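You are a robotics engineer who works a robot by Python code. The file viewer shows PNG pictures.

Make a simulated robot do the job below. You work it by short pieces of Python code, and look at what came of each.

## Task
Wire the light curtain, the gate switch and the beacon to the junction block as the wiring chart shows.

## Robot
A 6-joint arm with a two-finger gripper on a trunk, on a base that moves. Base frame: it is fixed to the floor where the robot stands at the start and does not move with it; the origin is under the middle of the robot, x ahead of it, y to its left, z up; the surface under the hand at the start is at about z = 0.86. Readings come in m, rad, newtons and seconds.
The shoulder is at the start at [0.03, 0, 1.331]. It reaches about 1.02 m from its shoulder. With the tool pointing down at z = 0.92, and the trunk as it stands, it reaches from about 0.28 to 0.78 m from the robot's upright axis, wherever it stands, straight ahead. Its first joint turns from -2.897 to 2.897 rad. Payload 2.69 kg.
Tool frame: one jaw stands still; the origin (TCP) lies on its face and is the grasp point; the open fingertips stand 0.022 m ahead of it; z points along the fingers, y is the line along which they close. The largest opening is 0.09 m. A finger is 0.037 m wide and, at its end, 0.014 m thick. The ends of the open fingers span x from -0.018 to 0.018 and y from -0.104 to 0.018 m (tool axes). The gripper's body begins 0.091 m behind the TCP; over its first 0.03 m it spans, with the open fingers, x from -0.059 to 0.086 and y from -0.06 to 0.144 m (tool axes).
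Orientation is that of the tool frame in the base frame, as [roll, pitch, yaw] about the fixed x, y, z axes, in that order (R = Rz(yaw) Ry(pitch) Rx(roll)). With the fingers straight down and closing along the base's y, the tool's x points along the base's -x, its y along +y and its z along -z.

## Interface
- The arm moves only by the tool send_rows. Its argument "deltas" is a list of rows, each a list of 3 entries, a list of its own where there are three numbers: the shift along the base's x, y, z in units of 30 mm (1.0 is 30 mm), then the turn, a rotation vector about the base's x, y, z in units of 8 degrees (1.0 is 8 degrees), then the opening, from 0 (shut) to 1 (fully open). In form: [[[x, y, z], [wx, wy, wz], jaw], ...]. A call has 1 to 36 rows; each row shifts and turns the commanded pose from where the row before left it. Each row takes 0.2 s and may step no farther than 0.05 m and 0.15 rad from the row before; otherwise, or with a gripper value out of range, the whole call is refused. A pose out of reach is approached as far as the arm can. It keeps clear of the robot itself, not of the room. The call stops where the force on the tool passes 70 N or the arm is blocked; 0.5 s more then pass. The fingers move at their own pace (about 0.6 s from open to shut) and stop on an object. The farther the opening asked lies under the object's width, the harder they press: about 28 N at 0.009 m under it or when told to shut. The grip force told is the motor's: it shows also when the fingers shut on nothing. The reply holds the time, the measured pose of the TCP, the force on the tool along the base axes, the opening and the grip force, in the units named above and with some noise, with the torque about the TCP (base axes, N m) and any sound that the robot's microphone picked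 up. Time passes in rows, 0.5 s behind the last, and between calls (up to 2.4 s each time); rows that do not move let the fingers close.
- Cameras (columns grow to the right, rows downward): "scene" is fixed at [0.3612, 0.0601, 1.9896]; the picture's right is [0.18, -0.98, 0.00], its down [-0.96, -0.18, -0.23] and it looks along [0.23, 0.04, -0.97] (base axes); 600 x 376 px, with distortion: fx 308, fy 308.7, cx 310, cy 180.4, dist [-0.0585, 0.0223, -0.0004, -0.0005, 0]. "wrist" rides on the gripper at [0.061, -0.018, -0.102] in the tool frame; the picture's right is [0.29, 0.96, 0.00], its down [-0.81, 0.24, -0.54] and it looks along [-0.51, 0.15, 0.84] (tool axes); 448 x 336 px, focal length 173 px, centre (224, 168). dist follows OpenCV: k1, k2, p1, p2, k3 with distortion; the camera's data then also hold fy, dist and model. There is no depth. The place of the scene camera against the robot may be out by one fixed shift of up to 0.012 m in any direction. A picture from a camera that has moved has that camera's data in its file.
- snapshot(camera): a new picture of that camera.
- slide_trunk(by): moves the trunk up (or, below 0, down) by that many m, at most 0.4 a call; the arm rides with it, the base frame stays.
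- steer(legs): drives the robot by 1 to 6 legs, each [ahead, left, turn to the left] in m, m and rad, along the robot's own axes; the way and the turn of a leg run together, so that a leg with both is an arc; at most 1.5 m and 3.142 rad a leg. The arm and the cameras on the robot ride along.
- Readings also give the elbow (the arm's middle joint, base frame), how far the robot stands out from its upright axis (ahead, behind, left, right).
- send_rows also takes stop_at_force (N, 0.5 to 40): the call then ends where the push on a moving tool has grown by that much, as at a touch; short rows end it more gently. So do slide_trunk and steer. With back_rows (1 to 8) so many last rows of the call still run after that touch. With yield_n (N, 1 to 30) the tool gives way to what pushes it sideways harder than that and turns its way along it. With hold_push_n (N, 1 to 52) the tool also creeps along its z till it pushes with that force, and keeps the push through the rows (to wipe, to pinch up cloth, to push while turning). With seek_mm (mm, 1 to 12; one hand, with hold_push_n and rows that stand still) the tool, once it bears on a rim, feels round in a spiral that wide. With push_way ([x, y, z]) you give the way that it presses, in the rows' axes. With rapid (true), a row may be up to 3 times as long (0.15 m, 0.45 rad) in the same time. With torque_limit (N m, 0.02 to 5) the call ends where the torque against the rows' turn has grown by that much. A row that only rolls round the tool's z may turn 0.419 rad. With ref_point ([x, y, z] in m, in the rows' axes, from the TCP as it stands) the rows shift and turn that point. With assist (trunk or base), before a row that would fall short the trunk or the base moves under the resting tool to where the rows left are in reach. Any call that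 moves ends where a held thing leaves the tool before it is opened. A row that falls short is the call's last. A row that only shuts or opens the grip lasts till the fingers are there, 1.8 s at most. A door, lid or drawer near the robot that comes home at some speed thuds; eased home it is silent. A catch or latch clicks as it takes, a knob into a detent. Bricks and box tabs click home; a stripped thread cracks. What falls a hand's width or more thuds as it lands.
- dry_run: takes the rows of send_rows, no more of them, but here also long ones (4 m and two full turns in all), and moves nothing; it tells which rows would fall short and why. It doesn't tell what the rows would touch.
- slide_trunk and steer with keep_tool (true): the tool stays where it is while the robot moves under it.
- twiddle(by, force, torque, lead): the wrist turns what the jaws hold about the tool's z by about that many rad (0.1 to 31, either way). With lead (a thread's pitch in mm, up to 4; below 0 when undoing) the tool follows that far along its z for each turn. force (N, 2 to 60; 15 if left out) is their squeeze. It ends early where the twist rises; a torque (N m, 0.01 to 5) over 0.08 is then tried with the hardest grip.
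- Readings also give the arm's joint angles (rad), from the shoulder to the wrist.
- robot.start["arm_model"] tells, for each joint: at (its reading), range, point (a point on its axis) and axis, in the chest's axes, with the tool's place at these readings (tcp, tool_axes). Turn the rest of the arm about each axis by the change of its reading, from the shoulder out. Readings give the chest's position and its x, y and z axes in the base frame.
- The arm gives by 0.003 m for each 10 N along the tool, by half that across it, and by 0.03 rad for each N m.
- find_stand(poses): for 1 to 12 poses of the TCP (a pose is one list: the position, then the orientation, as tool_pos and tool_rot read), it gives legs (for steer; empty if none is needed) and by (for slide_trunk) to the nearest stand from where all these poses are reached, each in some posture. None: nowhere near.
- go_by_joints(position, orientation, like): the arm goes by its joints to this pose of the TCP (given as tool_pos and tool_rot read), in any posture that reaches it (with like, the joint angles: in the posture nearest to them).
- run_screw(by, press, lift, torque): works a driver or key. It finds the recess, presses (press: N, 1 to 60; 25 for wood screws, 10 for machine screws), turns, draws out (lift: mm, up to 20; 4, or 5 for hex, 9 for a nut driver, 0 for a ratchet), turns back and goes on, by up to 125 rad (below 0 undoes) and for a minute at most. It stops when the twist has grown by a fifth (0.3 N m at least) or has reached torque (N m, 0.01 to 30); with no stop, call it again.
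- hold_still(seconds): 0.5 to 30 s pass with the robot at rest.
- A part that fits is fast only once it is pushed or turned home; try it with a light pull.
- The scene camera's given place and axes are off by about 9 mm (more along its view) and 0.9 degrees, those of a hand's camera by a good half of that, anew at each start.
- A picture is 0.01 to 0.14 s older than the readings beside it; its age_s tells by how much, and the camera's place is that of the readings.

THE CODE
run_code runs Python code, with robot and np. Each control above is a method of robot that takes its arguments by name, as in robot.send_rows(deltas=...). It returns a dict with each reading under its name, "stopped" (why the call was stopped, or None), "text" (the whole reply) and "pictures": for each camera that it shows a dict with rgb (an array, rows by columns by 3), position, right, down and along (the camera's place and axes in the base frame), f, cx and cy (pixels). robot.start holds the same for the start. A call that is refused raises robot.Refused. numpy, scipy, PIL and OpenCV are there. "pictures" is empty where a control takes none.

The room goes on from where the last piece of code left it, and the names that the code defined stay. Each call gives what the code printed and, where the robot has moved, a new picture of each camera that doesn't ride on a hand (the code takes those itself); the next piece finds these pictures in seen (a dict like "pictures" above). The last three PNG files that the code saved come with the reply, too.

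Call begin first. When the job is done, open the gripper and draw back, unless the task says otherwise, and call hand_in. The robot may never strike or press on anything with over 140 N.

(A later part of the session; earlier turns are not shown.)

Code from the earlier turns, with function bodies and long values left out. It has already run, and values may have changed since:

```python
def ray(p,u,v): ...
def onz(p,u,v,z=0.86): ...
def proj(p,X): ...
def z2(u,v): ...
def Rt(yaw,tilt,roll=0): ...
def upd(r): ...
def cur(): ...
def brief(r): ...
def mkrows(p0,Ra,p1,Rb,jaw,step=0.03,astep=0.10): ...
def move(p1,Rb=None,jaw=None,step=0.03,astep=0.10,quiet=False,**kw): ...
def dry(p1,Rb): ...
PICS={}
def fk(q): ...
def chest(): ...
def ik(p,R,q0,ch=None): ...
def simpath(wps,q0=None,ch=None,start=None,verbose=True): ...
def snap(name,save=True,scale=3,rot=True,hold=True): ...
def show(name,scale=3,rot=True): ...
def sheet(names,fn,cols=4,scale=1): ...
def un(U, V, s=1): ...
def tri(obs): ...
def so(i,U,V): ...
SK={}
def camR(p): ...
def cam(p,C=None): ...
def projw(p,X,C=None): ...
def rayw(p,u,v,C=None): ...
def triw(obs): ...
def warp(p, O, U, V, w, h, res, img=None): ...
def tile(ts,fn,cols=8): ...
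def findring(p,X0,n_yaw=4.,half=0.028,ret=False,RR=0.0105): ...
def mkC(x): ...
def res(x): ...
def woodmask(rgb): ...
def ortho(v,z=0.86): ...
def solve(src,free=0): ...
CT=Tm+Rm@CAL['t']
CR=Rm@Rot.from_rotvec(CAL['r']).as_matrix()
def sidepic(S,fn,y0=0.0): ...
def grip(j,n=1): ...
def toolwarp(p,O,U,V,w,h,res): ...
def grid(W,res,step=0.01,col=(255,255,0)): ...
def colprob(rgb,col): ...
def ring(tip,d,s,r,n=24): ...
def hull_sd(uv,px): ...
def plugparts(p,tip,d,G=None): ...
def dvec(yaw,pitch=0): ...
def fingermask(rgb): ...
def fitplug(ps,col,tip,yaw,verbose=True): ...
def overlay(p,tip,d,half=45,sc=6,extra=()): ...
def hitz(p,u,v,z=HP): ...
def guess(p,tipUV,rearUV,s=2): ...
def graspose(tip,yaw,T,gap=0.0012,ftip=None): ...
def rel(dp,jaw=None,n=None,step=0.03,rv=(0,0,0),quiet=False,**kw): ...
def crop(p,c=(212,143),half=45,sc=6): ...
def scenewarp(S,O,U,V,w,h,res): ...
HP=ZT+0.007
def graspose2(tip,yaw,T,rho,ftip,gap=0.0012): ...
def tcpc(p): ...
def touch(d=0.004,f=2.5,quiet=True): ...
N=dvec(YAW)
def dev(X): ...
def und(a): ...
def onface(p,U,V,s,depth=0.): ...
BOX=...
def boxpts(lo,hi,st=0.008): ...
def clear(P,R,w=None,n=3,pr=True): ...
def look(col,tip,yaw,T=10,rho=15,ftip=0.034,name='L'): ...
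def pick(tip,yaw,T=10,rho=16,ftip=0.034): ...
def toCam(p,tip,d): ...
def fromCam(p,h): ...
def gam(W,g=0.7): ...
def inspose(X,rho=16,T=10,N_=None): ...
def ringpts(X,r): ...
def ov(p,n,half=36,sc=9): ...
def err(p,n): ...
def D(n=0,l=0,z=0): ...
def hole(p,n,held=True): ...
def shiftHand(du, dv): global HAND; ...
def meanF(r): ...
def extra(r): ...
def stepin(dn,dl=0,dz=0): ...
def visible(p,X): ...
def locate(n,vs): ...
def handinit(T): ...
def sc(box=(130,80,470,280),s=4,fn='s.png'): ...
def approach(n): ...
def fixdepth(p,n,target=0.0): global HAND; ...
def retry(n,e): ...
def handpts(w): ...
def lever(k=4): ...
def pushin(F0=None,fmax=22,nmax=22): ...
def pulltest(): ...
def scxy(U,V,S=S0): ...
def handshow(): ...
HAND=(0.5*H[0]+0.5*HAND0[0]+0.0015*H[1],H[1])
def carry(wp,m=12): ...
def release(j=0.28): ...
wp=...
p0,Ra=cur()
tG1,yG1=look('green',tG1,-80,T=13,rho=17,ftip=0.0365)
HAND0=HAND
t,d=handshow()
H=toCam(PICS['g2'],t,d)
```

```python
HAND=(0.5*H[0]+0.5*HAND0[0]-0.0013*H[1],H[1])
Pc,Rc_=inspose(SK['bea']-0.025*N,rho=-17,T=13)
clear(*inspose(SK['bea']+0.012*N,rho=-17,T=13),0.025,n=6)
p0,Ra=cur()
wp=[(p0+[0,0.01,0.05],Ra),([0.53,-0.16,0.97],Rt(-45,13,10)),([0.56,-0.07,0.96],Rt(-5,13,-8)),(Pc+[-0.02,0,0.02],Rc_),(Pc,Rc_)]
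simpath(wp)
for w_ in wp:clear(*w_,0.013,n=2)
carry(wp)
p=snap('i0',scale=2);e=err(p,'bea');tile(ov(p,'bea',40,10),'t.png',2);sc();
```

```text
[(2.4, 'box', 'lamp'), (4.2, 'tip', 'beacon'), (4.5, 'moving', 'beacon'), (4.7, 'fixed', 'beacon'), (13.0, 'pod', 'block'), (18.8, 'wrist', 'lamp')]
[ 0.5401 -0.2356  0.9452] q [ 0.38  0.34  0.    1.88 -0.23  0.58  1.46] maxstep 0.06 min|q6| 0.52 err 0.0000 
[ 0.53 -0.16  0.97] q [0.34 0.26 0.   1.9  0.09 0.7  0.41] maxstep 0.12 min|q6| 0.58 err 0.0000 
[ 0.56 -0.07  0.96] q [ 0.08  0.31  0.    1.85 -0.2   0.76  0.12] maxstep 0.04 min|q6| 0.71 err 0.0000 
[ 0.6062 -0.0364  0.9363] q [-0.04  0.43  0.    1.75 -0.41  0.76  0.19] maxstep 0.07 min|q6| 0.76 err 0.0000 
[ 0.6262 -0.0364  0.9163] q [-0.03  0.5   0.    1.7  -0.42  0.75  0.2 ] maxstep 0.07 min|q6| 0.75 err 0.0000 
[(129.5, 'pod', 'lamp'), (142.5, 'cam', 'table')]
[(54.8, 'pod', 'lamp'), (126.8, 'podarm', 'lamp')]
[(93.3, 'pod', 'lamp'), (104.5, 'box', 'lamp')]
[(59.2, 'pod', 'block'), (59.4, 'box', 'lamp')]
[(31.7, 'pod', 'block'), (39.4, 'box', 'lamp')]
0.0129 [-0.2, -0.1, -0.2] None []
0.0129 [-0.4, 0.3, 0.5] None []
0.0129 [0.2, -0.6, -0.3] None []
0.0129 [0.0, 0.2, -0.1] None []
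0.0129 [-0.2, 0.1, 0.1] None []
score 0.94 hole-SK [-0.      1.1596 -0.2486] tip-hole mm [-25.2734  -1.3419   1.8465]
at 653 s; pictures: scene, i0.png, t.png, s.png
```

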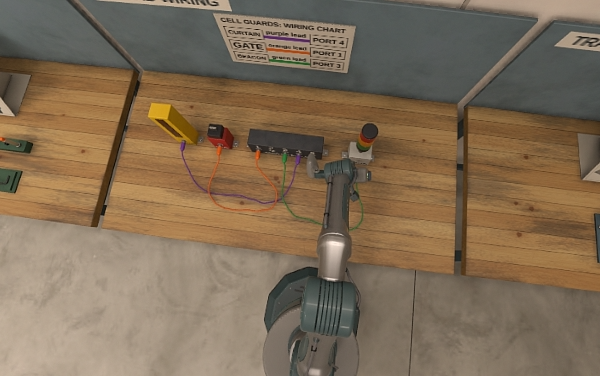

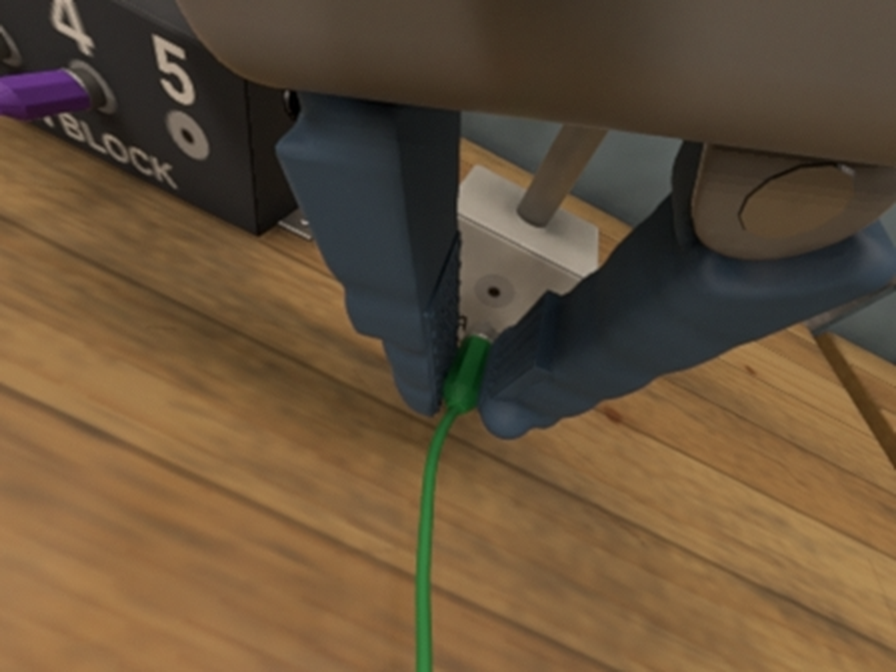

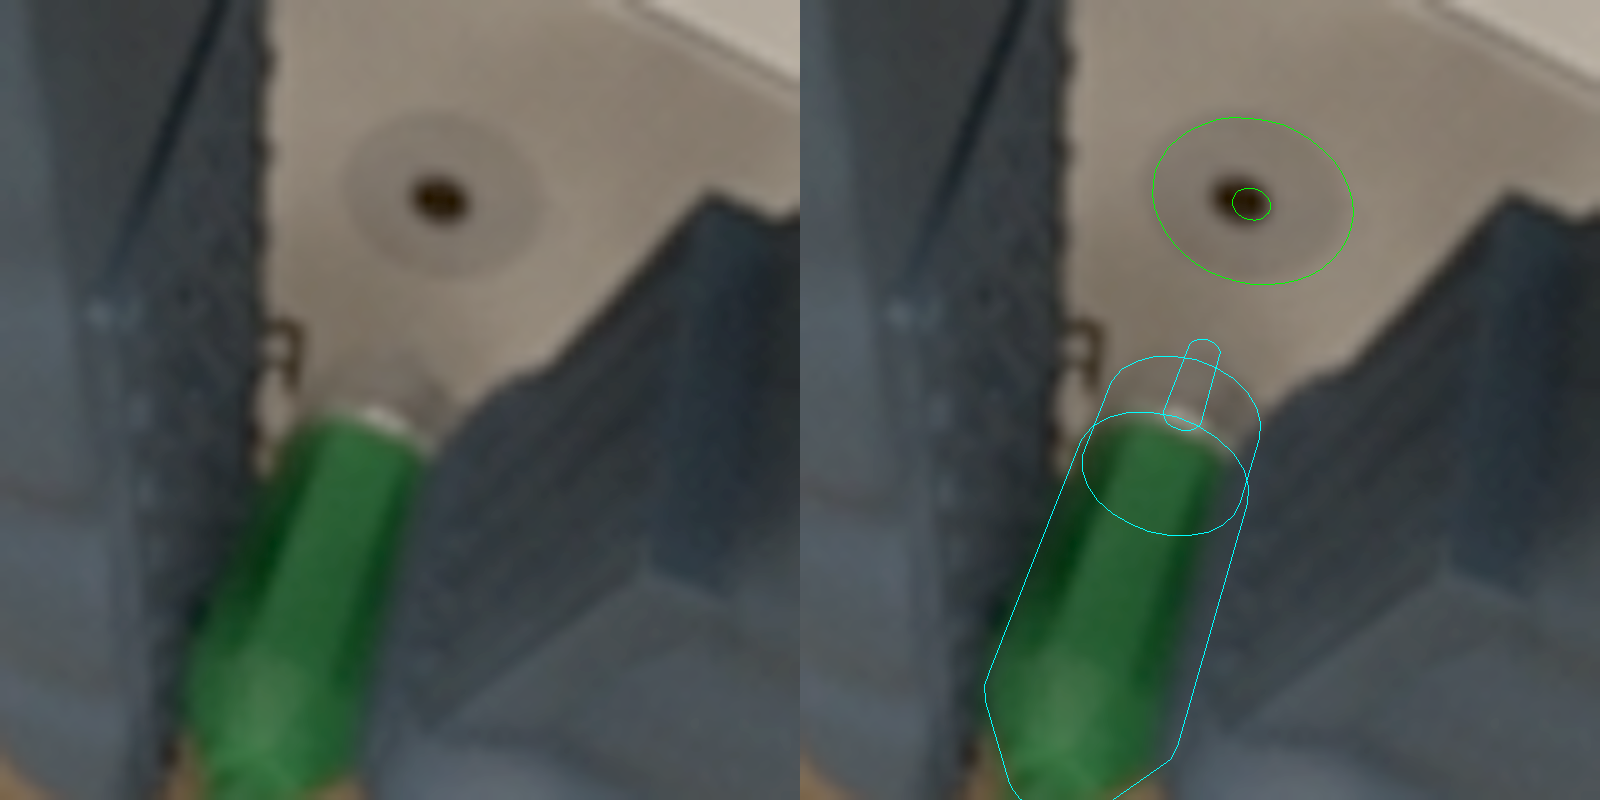

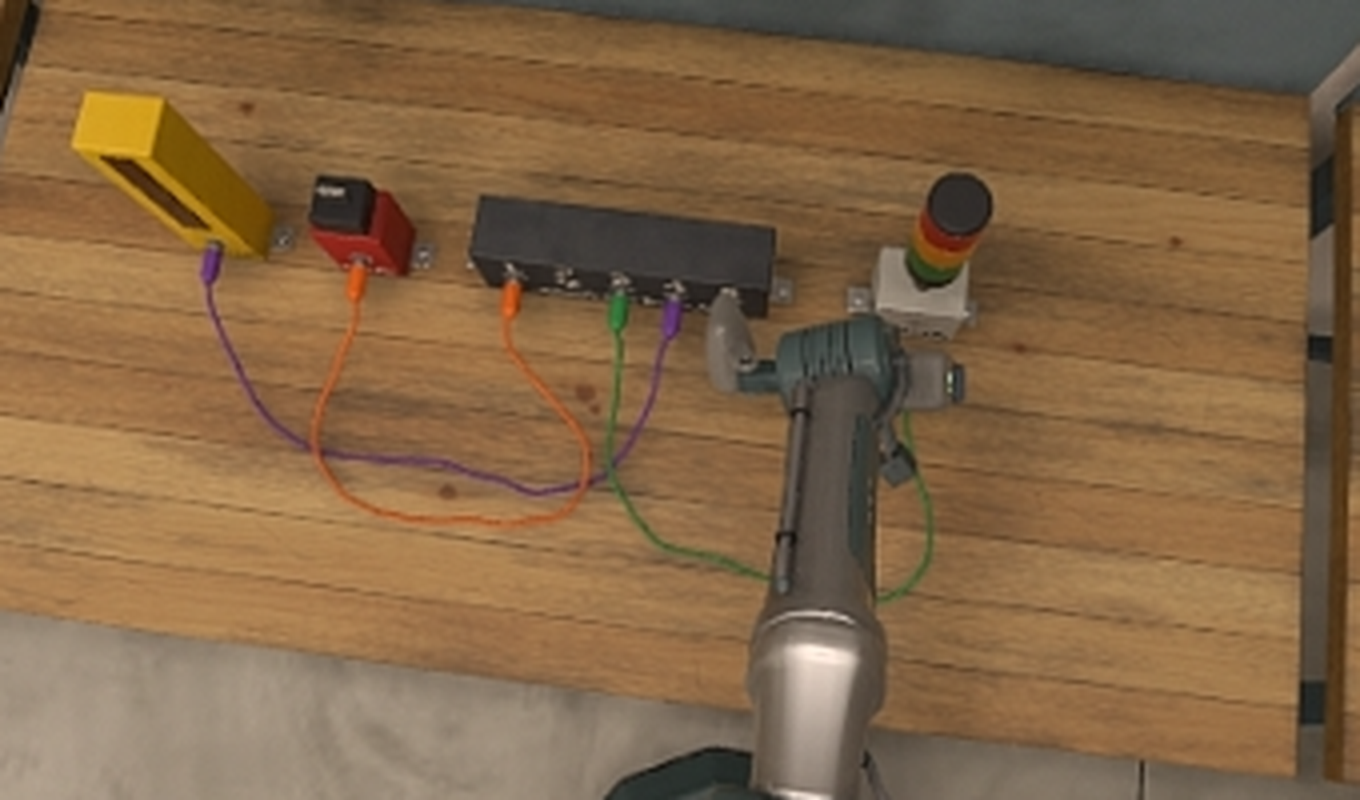

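```python
HAND=(HAND[0]-0.0005*HAND[1],HAND[1])
n='bea';e=err(PICS['i0'],n)
r=rel(D(-e[0]-0.013,-e[1],-e[2]),step=0.003,quiet=True,stop_at_force=5);assert not r['stopped']
p=snap('i1',save=False);e=err(p,n)
r=rel(D(-e[0]-0.007,-e[1]*.8,-e[2]*.8),step=0.002,quiet=True,stop_at_force=5);assert not r['stopped']
p=snap('i2',save=False);e=err(p,n)
for k in range(3):
    if np.hypot(e[1],e[2])<0.0007:break
    assert np.hypot(e[1],e[2])<0.003
    rel(D(0,-e[1]*.7,-e[2]*.7),quiet=True);p=snap('i2',save=False);e=err(p,n)
t1=ov(p,n)
r=rel(D(0.016),step=0.001,stop_at_force=4,quiet=True);print(r['stopped'])
p=snap('i4',save=False);print((dev(fromCam(p,HAND)[0])-dev(SK[n]))*1000)
tile(t1+ov(p,n),'t.png',2);lever()
```

```text
score 0.94 hole-SK [-0.      1.1596 -0.2486] tip-hole mm [-25.7734  -1.3456   1.8451]
score 0.93 hole-SK [-0.     -0.3999  0.1567] tip-hole mm [-12.9254  -0.2397  -0.3535]
score 0.94 hole-SK [ 0.      0.7134 -0.9332] tip-hole mm [-8.3877  0.2018  0.5422]
stopped in row 12: the force on the tool changed by as much as was asked; the commanded pose now lies on the row's line, as far along as the tool got
[ 2.0008  1.3306 -0.2955]
F nlz [-0.63 -2.74  0.32] T [-0.0375 -0.025  -0.115 ] T if at pin [-0.0315 -0.0073 -0.1099]
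at 662 s; pictures: scene, t.png
```

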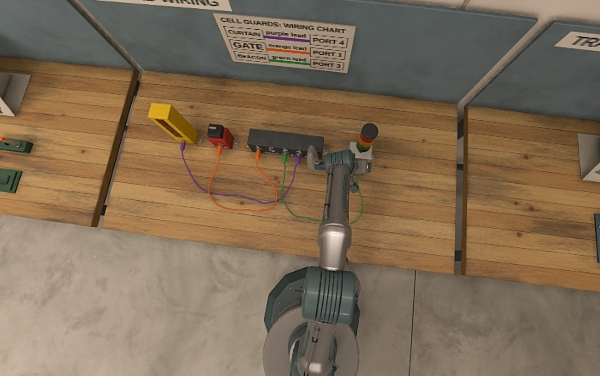

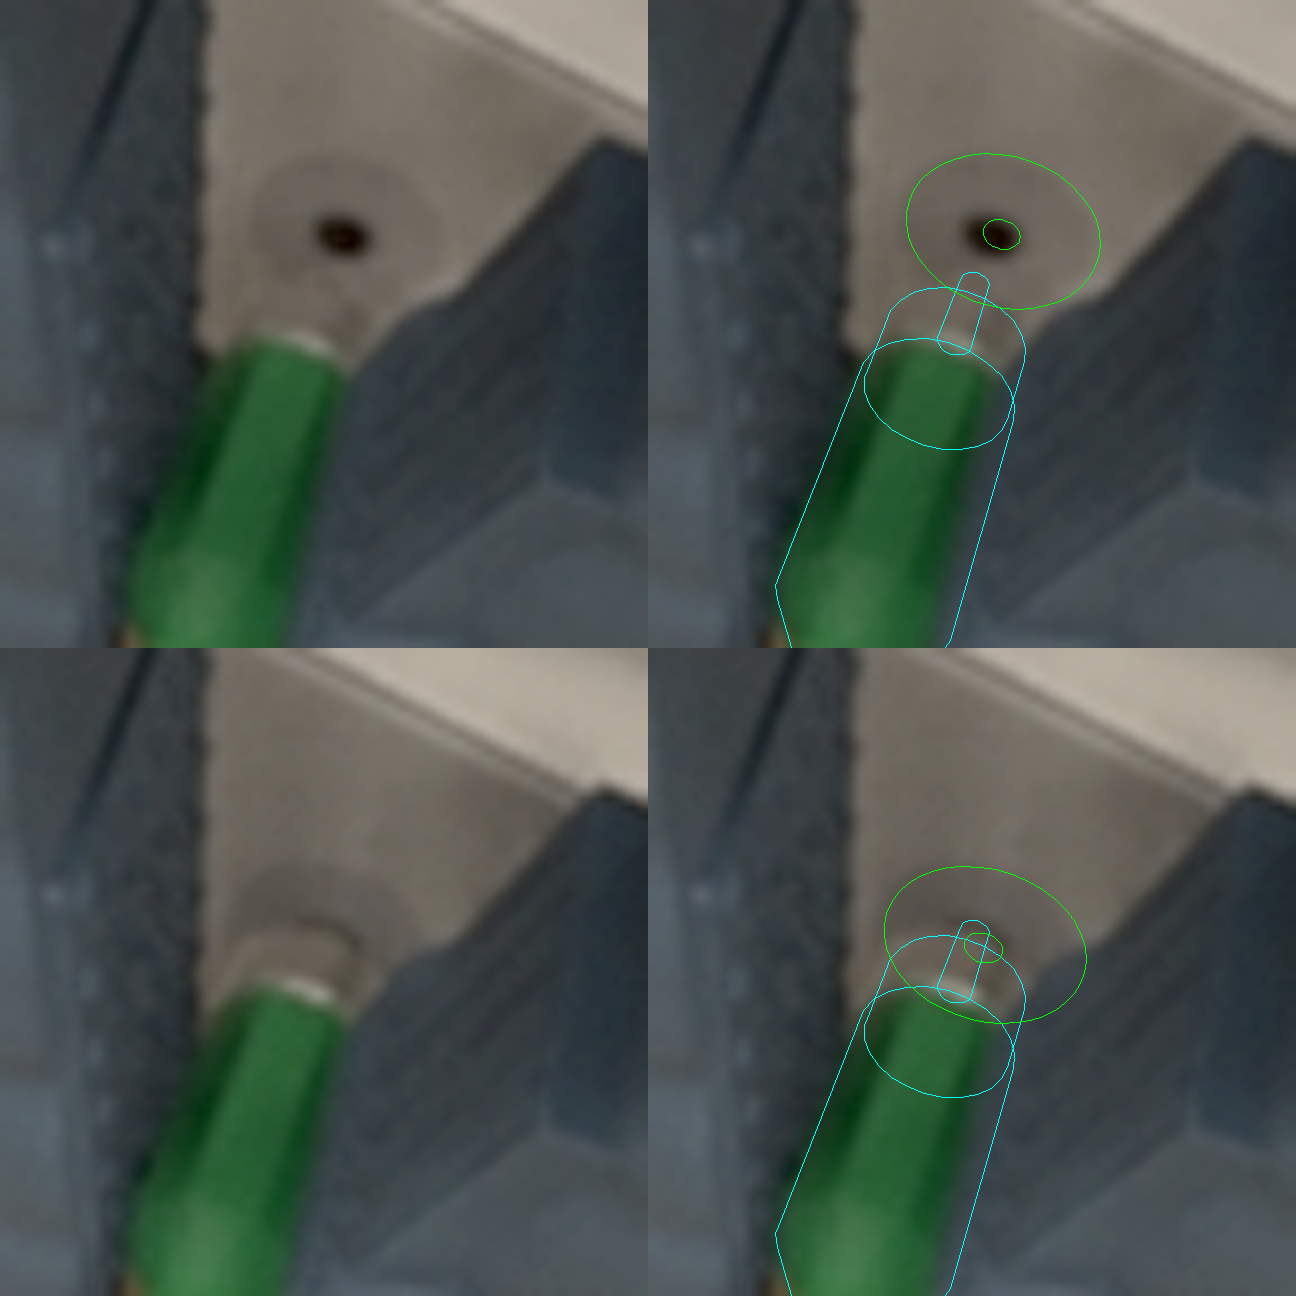

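```python
F=np.array([0,-2.7,0.3]);snapd=False
for i in range(22):
    c=np.clip(F[1:]*0.00015,-0.0005,0.0005)
    F,t,r=stepin(0.001,c[0],c[1])
    dT=np.array(r['ft_torque'])-np.cross(cur()[1]@(CT+CR@HAND[0]),meanF(r))
    if np.linalg.norm(dT)>0.3:print('torque off',dT);break
    if 'snap' in r['text']:snapd=True
    if r['stopped'] or F[0]<-22 or np.hypot(*F[1:])>8 or (snapd and F[0]<-14) or r['grip_width']<0.0115:break
print(snapd)
p=snap('i6',save=False);tile(ov(p,'bea'),'t.png',2);lever(2)
```

```text
tip n,l,z [   1.9 -270.1  904.7] F n,l,z [-4.  -1.   0.6] w 0.0129 []
tip n,l,z [   3.7 -270.6  905.4] F n,l,z [-5.3 -0.5  1. ] w 0.0129 []
tip n,l,z [   4.2 -269.9  905.7] F n,l,z [-7.2 -0.4  0.1] w 0.0129 []
tip n,l,z [   4.7 -270.3  905.3] F n,l,z [-8.7  0.2  1.2] w 0.0129 []
tip n,l,z [   5.3 -270.2  904.7] F n,l,z [-9.8 -0.2  0.8] w 0.0129 []
tip n,l,z [   5.5 -270.1  904.7] F n,l,z [-10.3  -0.6   0.7] w 0.0129 []
tip n,l,z [   5.7 -270.2  904.7] F n,l,z [-11.6   1.1   0.9] w 0.0129 []
tip n,l,z [   8.4 -270.3  905. ] F n,l,z [-8.7 -0.9  0.2] w 0.0129 ['heard: snap']
tip n,l,z [   8.5 -270.2  905. ] F n,l,z [-8.9 -0.5 -0.3] w 0.0129 []
tip n,l,z [   8.9 -271.1  904.5] F n,l,z [-11.5   0.3  -0.1] w 0.0129 []
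tip n,l,z [   8.9 -271.1  904.5] F n,l,z [-12.9   1.2   0.2] w 0.0129 []
tip n,l,z [   8.9 -271.1  904.5] F n,l,z [-15.5   1.3   0.6] w 0.0129 []
True
F nlz [-15.87   1.08   0.72] T [ 0.005  0.17  -0.115] T if at pin [-0.0054  0.1473 -0.1387]
at 674 s; pictures: scene, t.png
```

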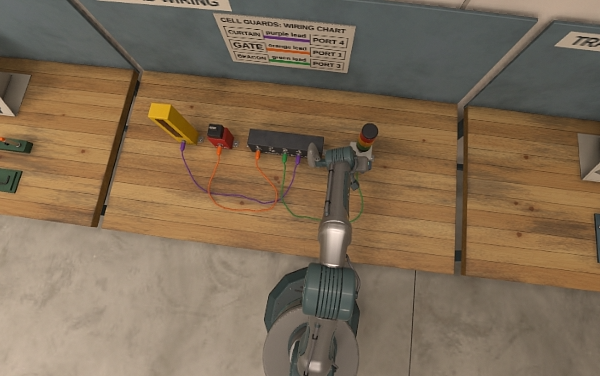

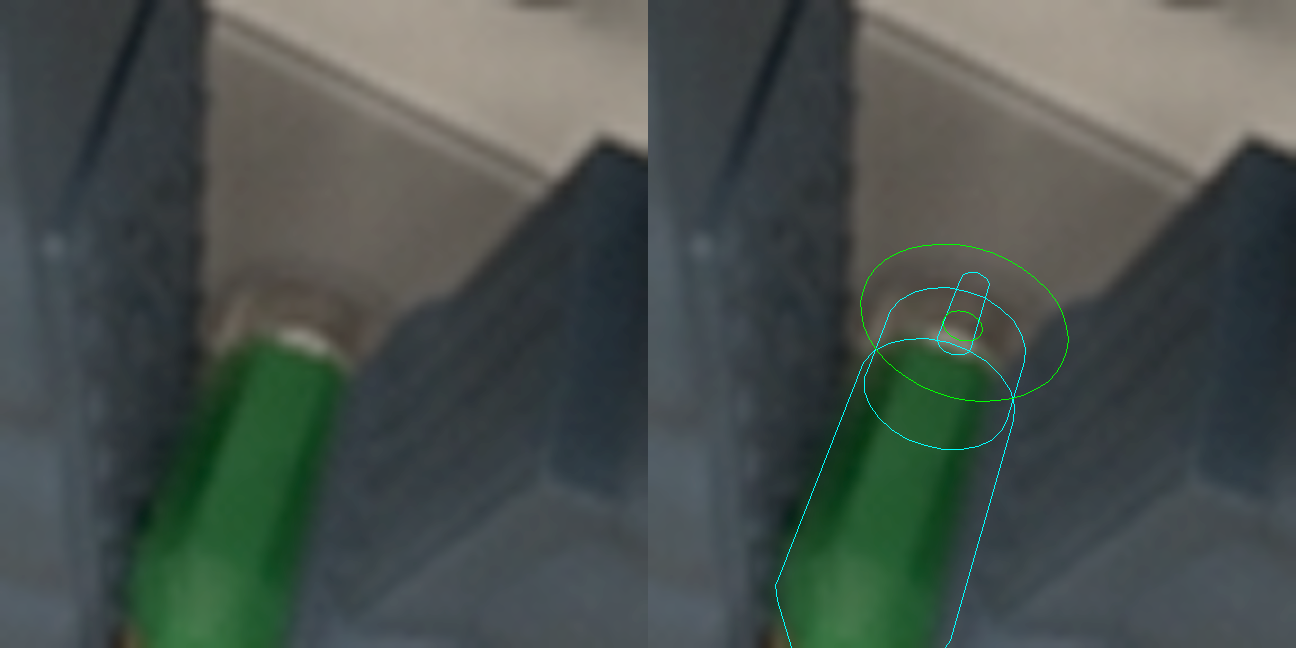

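```python
pulltest();release(0.26)
p0,R=cur();move(p0+[-0.03,-0.01,0.03],Rt(0,5,0),quiet=True,step=0.015,astep=0.06)
BOX['plugb']=([-0.06,-0.279,0.897],[0,-0.262,0.914])
wp=[([0.58,-0.12,1.0],Rt(45,5,10)),([0.60,-0.12,0.965],Rt(80,10,0)),([0.58,0.0,1.0],Rt(85,5,0)),([0.60,0.14,0.985],Rt(85,0,0)),([0.60,0.24,0.985],Rt(85,0,0)),([0.575,0.40,0.985],Rt(85,10,0))]
simpath(wp)
for w_ in wp:clear(*w_,0.03,n=2)
```

```text
tip n,l,z [   8.9 -271.3  904.5] F n,l,z [-12.6  -0.5   0.6] w 0.0129 []
tip n,l,z [   8.9 -271.2  904.6] F n,l,z [-7.7 -0.9 -0. ] w 0.0129 []
tip n,l,z [   9.  -271.1  904.8] F n,l,z [-2.8 -0.5 -2.4] w 0.0129 []
tip n,l,z [   8.9 -271.1  904.8] F n,l,z [-0.   0.  -1.9] w 0.0129 []
tip n,l,z [   8.9 -271.1  904.9] F n,l,z [ 2.7  0.2 -2.3] w 0.0129 []
tip n,l,z [   8.9 -271.1  905. ] F n,l,z [ 1.5 -1.5 -2. ] w 0.0129 []
open 0.0231 [-0.01  0.44  0.2 ] []
None []
[ 0.58 -0.12  1.  ] q [ 0.29  0.52  0.    1.39  0.17  1.34 -1.11] maxstep 0.13 min|q6| 1.08 err 0.0000 
[ 0.6   -0.12   0.965] q [ 0.28  0.54  0.    1.46  0.19  1.17 -1.75] maxstep 0.10 min|q6| 1.17 err 0.0000 
[0.58 0.   1.  ] q [ 0.05  0.42  0.    1.55  0.1   1.17 -1.57] maxstep 0.05 min|q6| 1.16 err 0.0000 
[0.6   0.14  0.985] q [-0.22  0.52  0.    1.42  0.    1.19 -1.26] maxstep 0.06 min|q6| 1.17 err 0.0000 
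[0.6   0.24  0.985] q [-0.38  0.6   0.    1.29  0.    1.25 -1.1 ] maxstep 0.04 min|q6| 1.21 err 0.0000 
[0.575 0.4   0.985] q [-0.56  0.68  0.    1.16  0.15  1.2  -0.96] maxstep 0.03 min|q6| 1.20 err 0.0000 
[(77.9, 'box', 'lamp'), (90.9, 'tip', 'plugb')]
[(43.9, 'moving', 'beacon'), (55.2, 'moving', 'lamp')]
[(46.0, 'moving', 'lamp'), (51.3, 'body', 'lamp')]
[(24.7, 'moving', 'block'), (52.2, 'tip', 'plug4')]
[(21.3, 'moving', 'block'), (51.3, 'tip', 'plug3')]
[(34.8, 'moving', 'gatehead'), (35.2, 'moving', 'gate')]
at 687 s; pictures: scene
```

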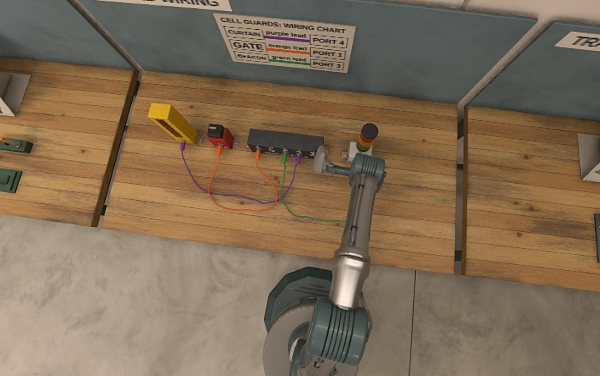

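```python
wp=[([0.56,-0.08,1.0],Rt(45,5,0)),([0.60,-0.01,0.985],Rt(85,0,0)),([0.60,0.14,0.99],Rt(85,0,0)),([0.60,0.24,0.99],Rt(85,0,0)),([0.595,0.35,0.99],Rt(85,0,0)),([0.575,0.47,0.99],Rt(85,5,0)),([0.54,0.55,0.99],Rt(70,15,0))]
simpath(wp)
for w_ in wp:assert clear(*w_,0.01,n=1)>15
for i,w_ in enumerate(wp):
    r=move(*w_,jaw=0.1,quiet=True,step=0.02,astep=0.08)
    if r['stopped']:brief(r);break
    snap('f%d'%i,save=False)
sheet(['f%d'%i for i in range(1,7)],'sheet.png',cols=3)
ts=[]
for n,v in(('cur','f6'),('gate','f5'),('p1','f4'),('p3','f3'),('p4','f3'),('bea','f1')):
    ts.append(gam(overlay(PICS[v],SK[n]+0.009*N,N,half=36,sc=8,extra=[ringpts(SK[n],.011)])))
tile(ts,'t.png',3)
```

```text
[ 0.56 -0.08  1.  ] q [ 0.19  0.36  0.    1.63  0.08  1.09 -1.01] maxstep 0.12 min|q6| 1.06 err 0.0000 
[ 0.6   -0.01   0.985] q [ 0.03  0.48  0.    1.49  0.    1.17 -1.51] maxstep 0.06 min|q6| 1.10 err 0.0000 
[0.6  0.14 0.99] q [-0.22  0.52  0.    1.42  0.    1.21 -1.26] maxstep 0.04 min|q6| 1.17 err 0.0000 
[0.6  0.24 0.99] q [-0.38  0.6   0.    1.28  0.    1.26 -1.1 ] maxstep 0.04 min|q6| 1.22 err 0.0000 
[0.595 0.35  0.99 ] q [-0.53  0.73  0.    1.05  0.    1.36 -0.95] maxstep 0.07 min|q6| 1.28 err 0.0000 
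[0.575 0.47  0.99 ] q [-0.67  0.87  0.    0.79  0.06  1.42 -0.82] maxstep 0.07 min|q6| 1.37 err 0.0000 
[0.54 0.55 0.99] q [-0.77  0.82  0.    0.9   0.12  1.18 -0.49] maxstep 0.09 min|q6| 1.18 err 0.0000 
[(87.3, 'wrist', 'lamp')]
[(26.3, 'moving', 'lamp')]
[(43.8, 'moving', 'block')]
[(38.7, 'moving', 'block')]
[(37.6, 'moving', 'block')]
[(36.9, 'moving', 'gatehead')]
[(67.1, 'moving', 'curtain')]
at 705 s; pictures: scene, sheet.png, t.png
```

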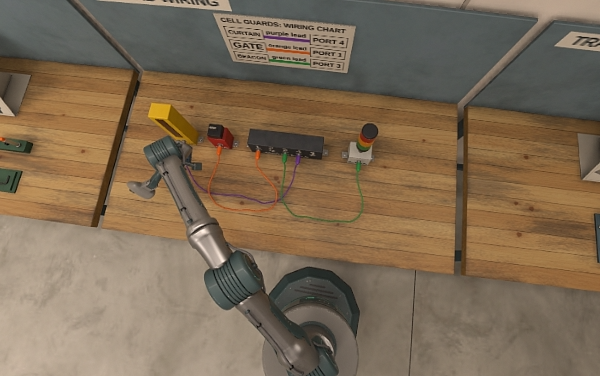

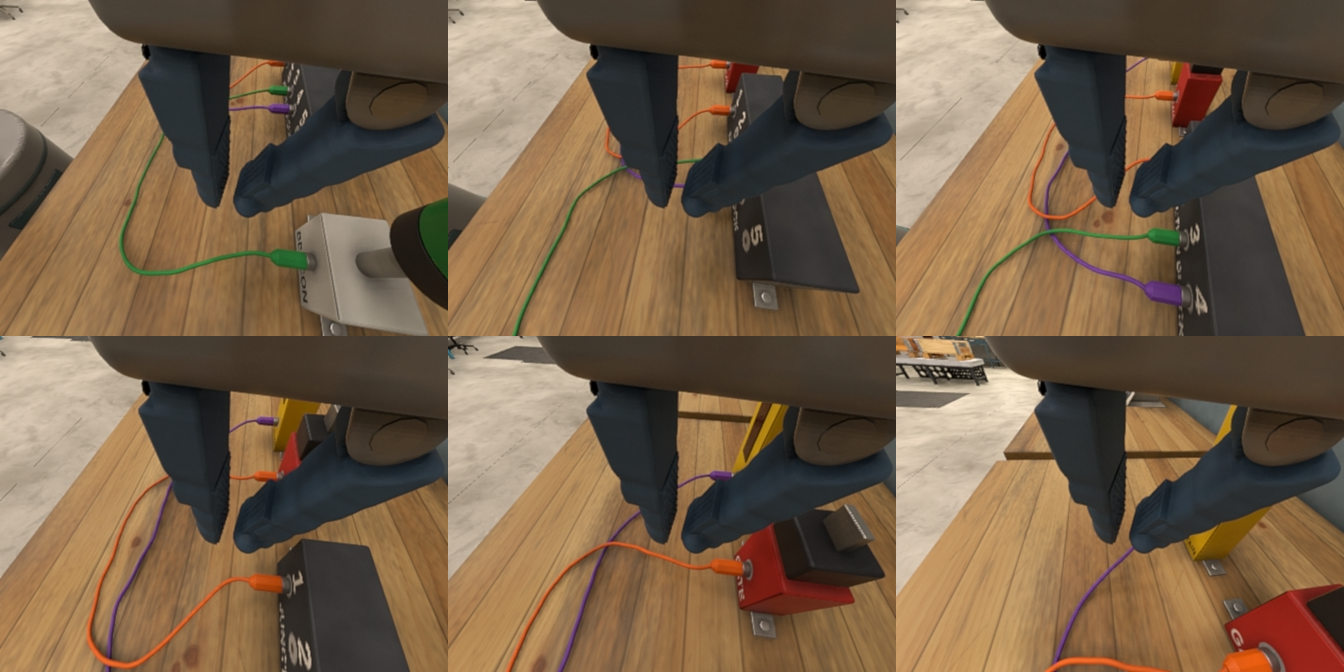

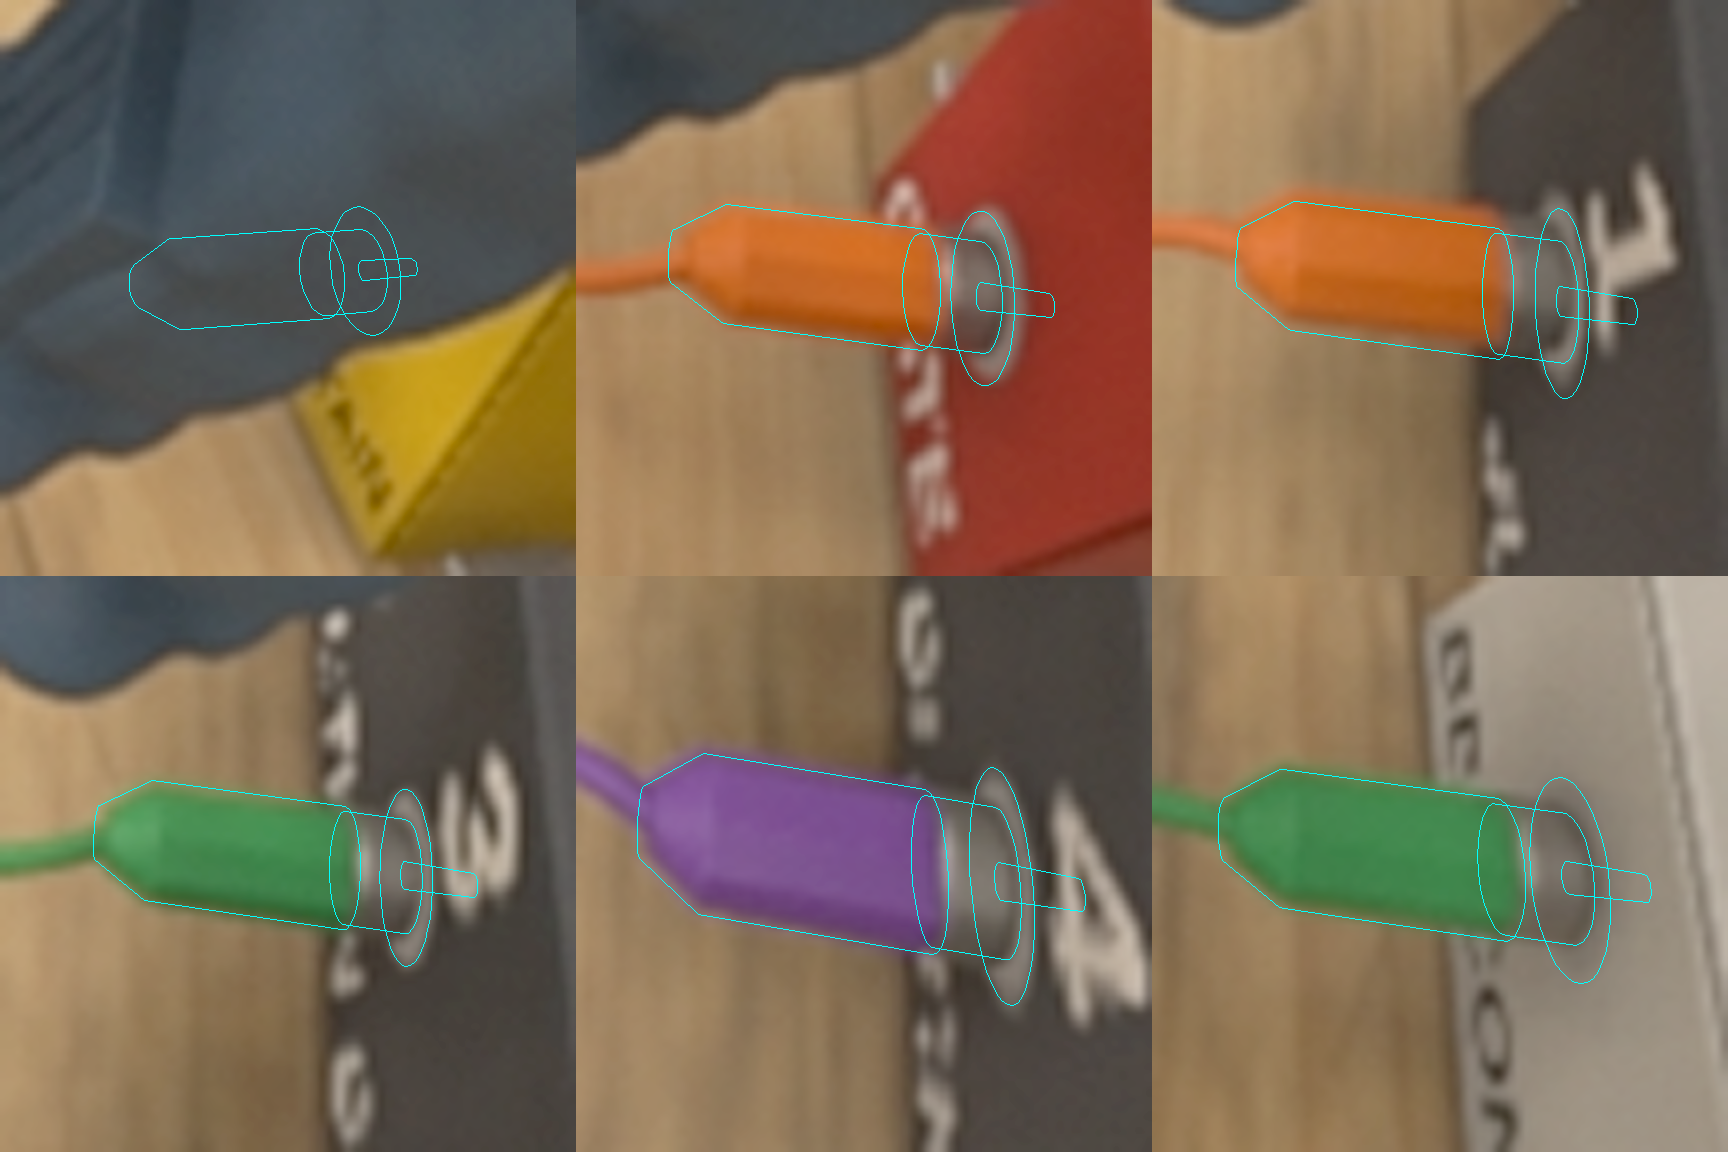

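```python
tile([gam(overlay(PICS[v],SK['cur']+0.009*N,N,half=28,sc=10,extra=[ringpts(SK['cur'],.011)])) for v in('f4','f5')],'t.png',2)
wp=[([0.48,0.45,1.08],Rt(40,5)),([0.55,0.2,1.2],Rt(-25,25)),([0.60,0.15,1.2],Rt(-40,48))]
simpath(wp)
for w_ in wp:assert clear(*w_,0.09,n=1)>30
for w_ in wp:r=move(*w_,jaw=1.0,quiet=True)
snap('chart2',scale=2)
wp=[([0.52,0.0,1.2],Rt(-25,20)),([0.42,-0.25,1.15],Rt(0,0))]
simpath(wp)
for w_ in wp:r=move(*w_,jaw=1.0,quiet=True)
brief(upd(robot.hold_still(seconds=3)))
sc(box=(130,0,470,260));
```

```text
[0.48 0.45 1.08] q [-0.76  0.54  0.    1.13 -0.    1.37  0.06] maxstep 0.10 min|q6| 1.20 err 0.0000 
[0.55 0.2  1.2 ] q [-0.48  0.22  0.    1.36 -0.35  1.3   0.97] maxstep 0.08 min|q6| 1.27 err 0.0000 
[0.6  0.15 1.2 ] q [-0.51  0.25  0.    1.46 -0.84  1.21  1.44] maxstep 0.10 min|q6| 1.21 err 0.0000 
[(147.4, 'moving', 'gatehead')]
[(225.3, 'moving', 'lamp')]
[(180.4, 'tip', 'lamp')]
[0.52 0.   1.2 ] q [-0.06  0.04  0.    1.56 -0.17  1.23  0.53] maxstep 0.16 min|q6| 1.13 err 0.0000 
[ 0.42 -0.25  1.15] q [ 0.57  0.16  0.    1.51  0.    1.47 -0.57] maxstep 0.12 min|q6| 1.24 err 0.0000 
pos [0.4199, -0.2487, 1.1498] rot [-3.138, 0.001, 3.135] F [0.4, 0.6, -0.8] T [0.01, 0.01, 0.01] w 0.0894 gf 0.0 q [0.562, 0.141, 0.0, 1.531, -0.002, 1.464, -0.552] stop None
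    ['mean force: [-0.06, 0.04, 0.15]']
at 719 s; pictures: scene, t.png, chart2.png, s.png
```

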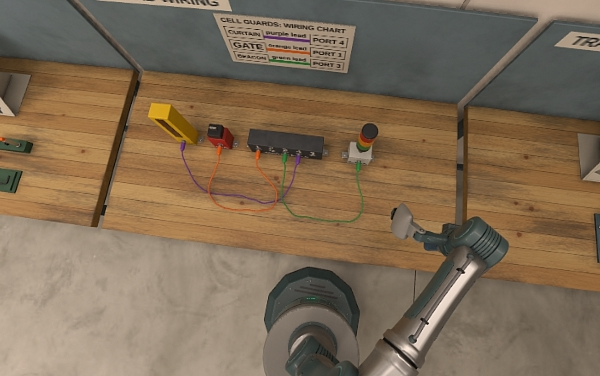

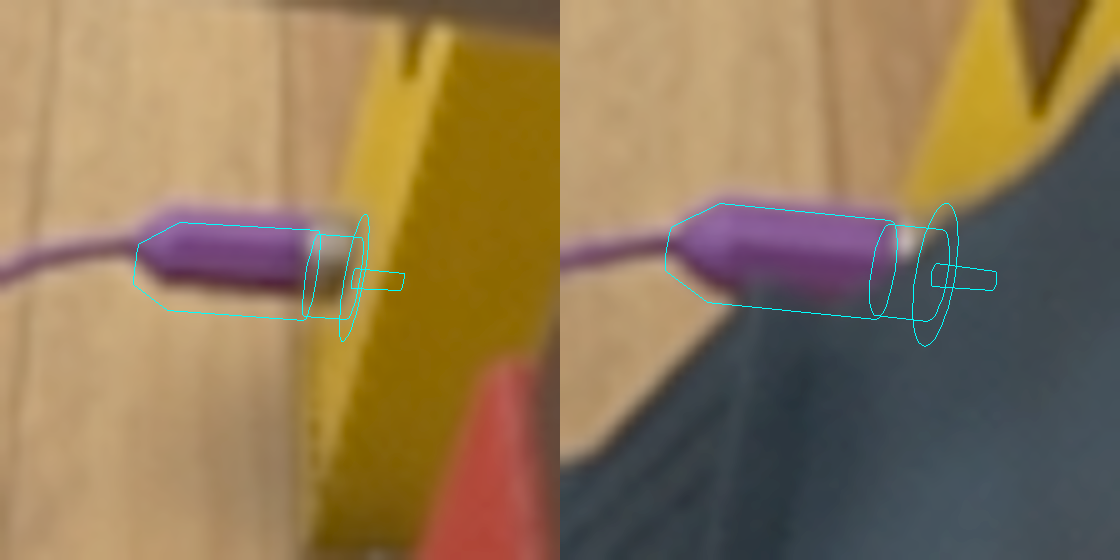

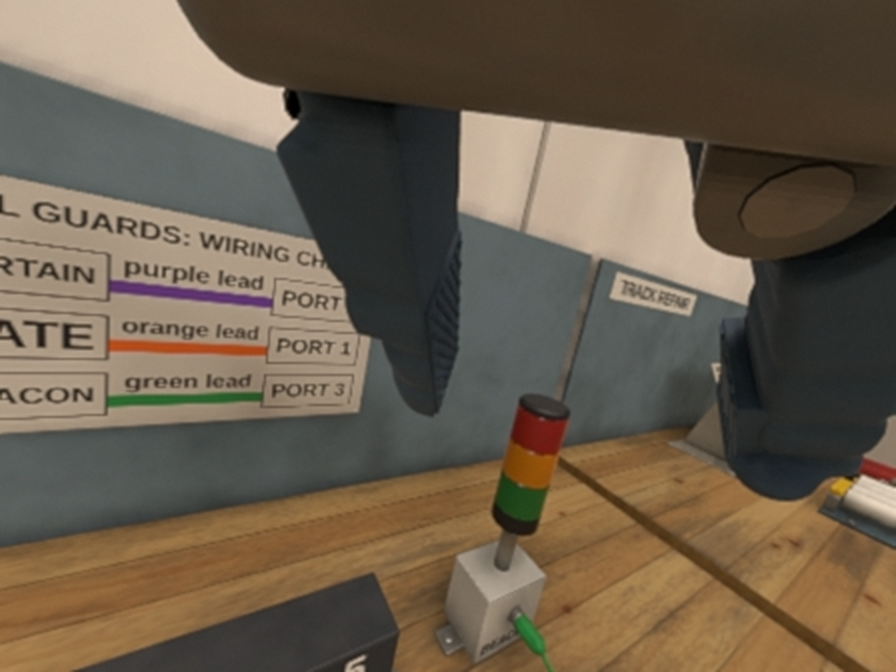

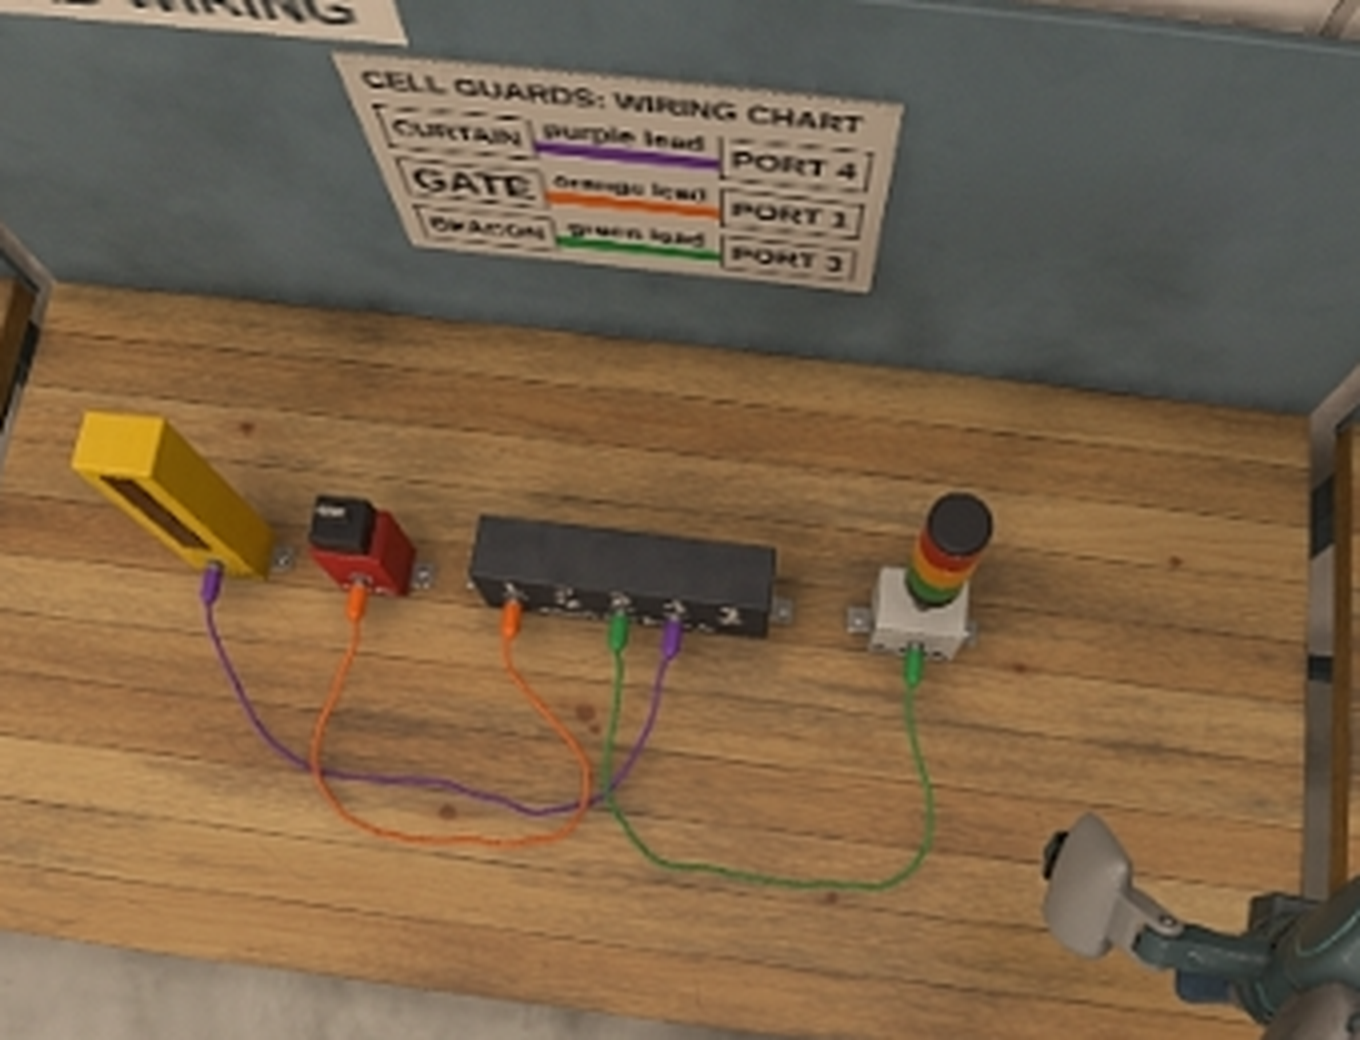

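Request:
hand_in()

```text
Handed in.
```

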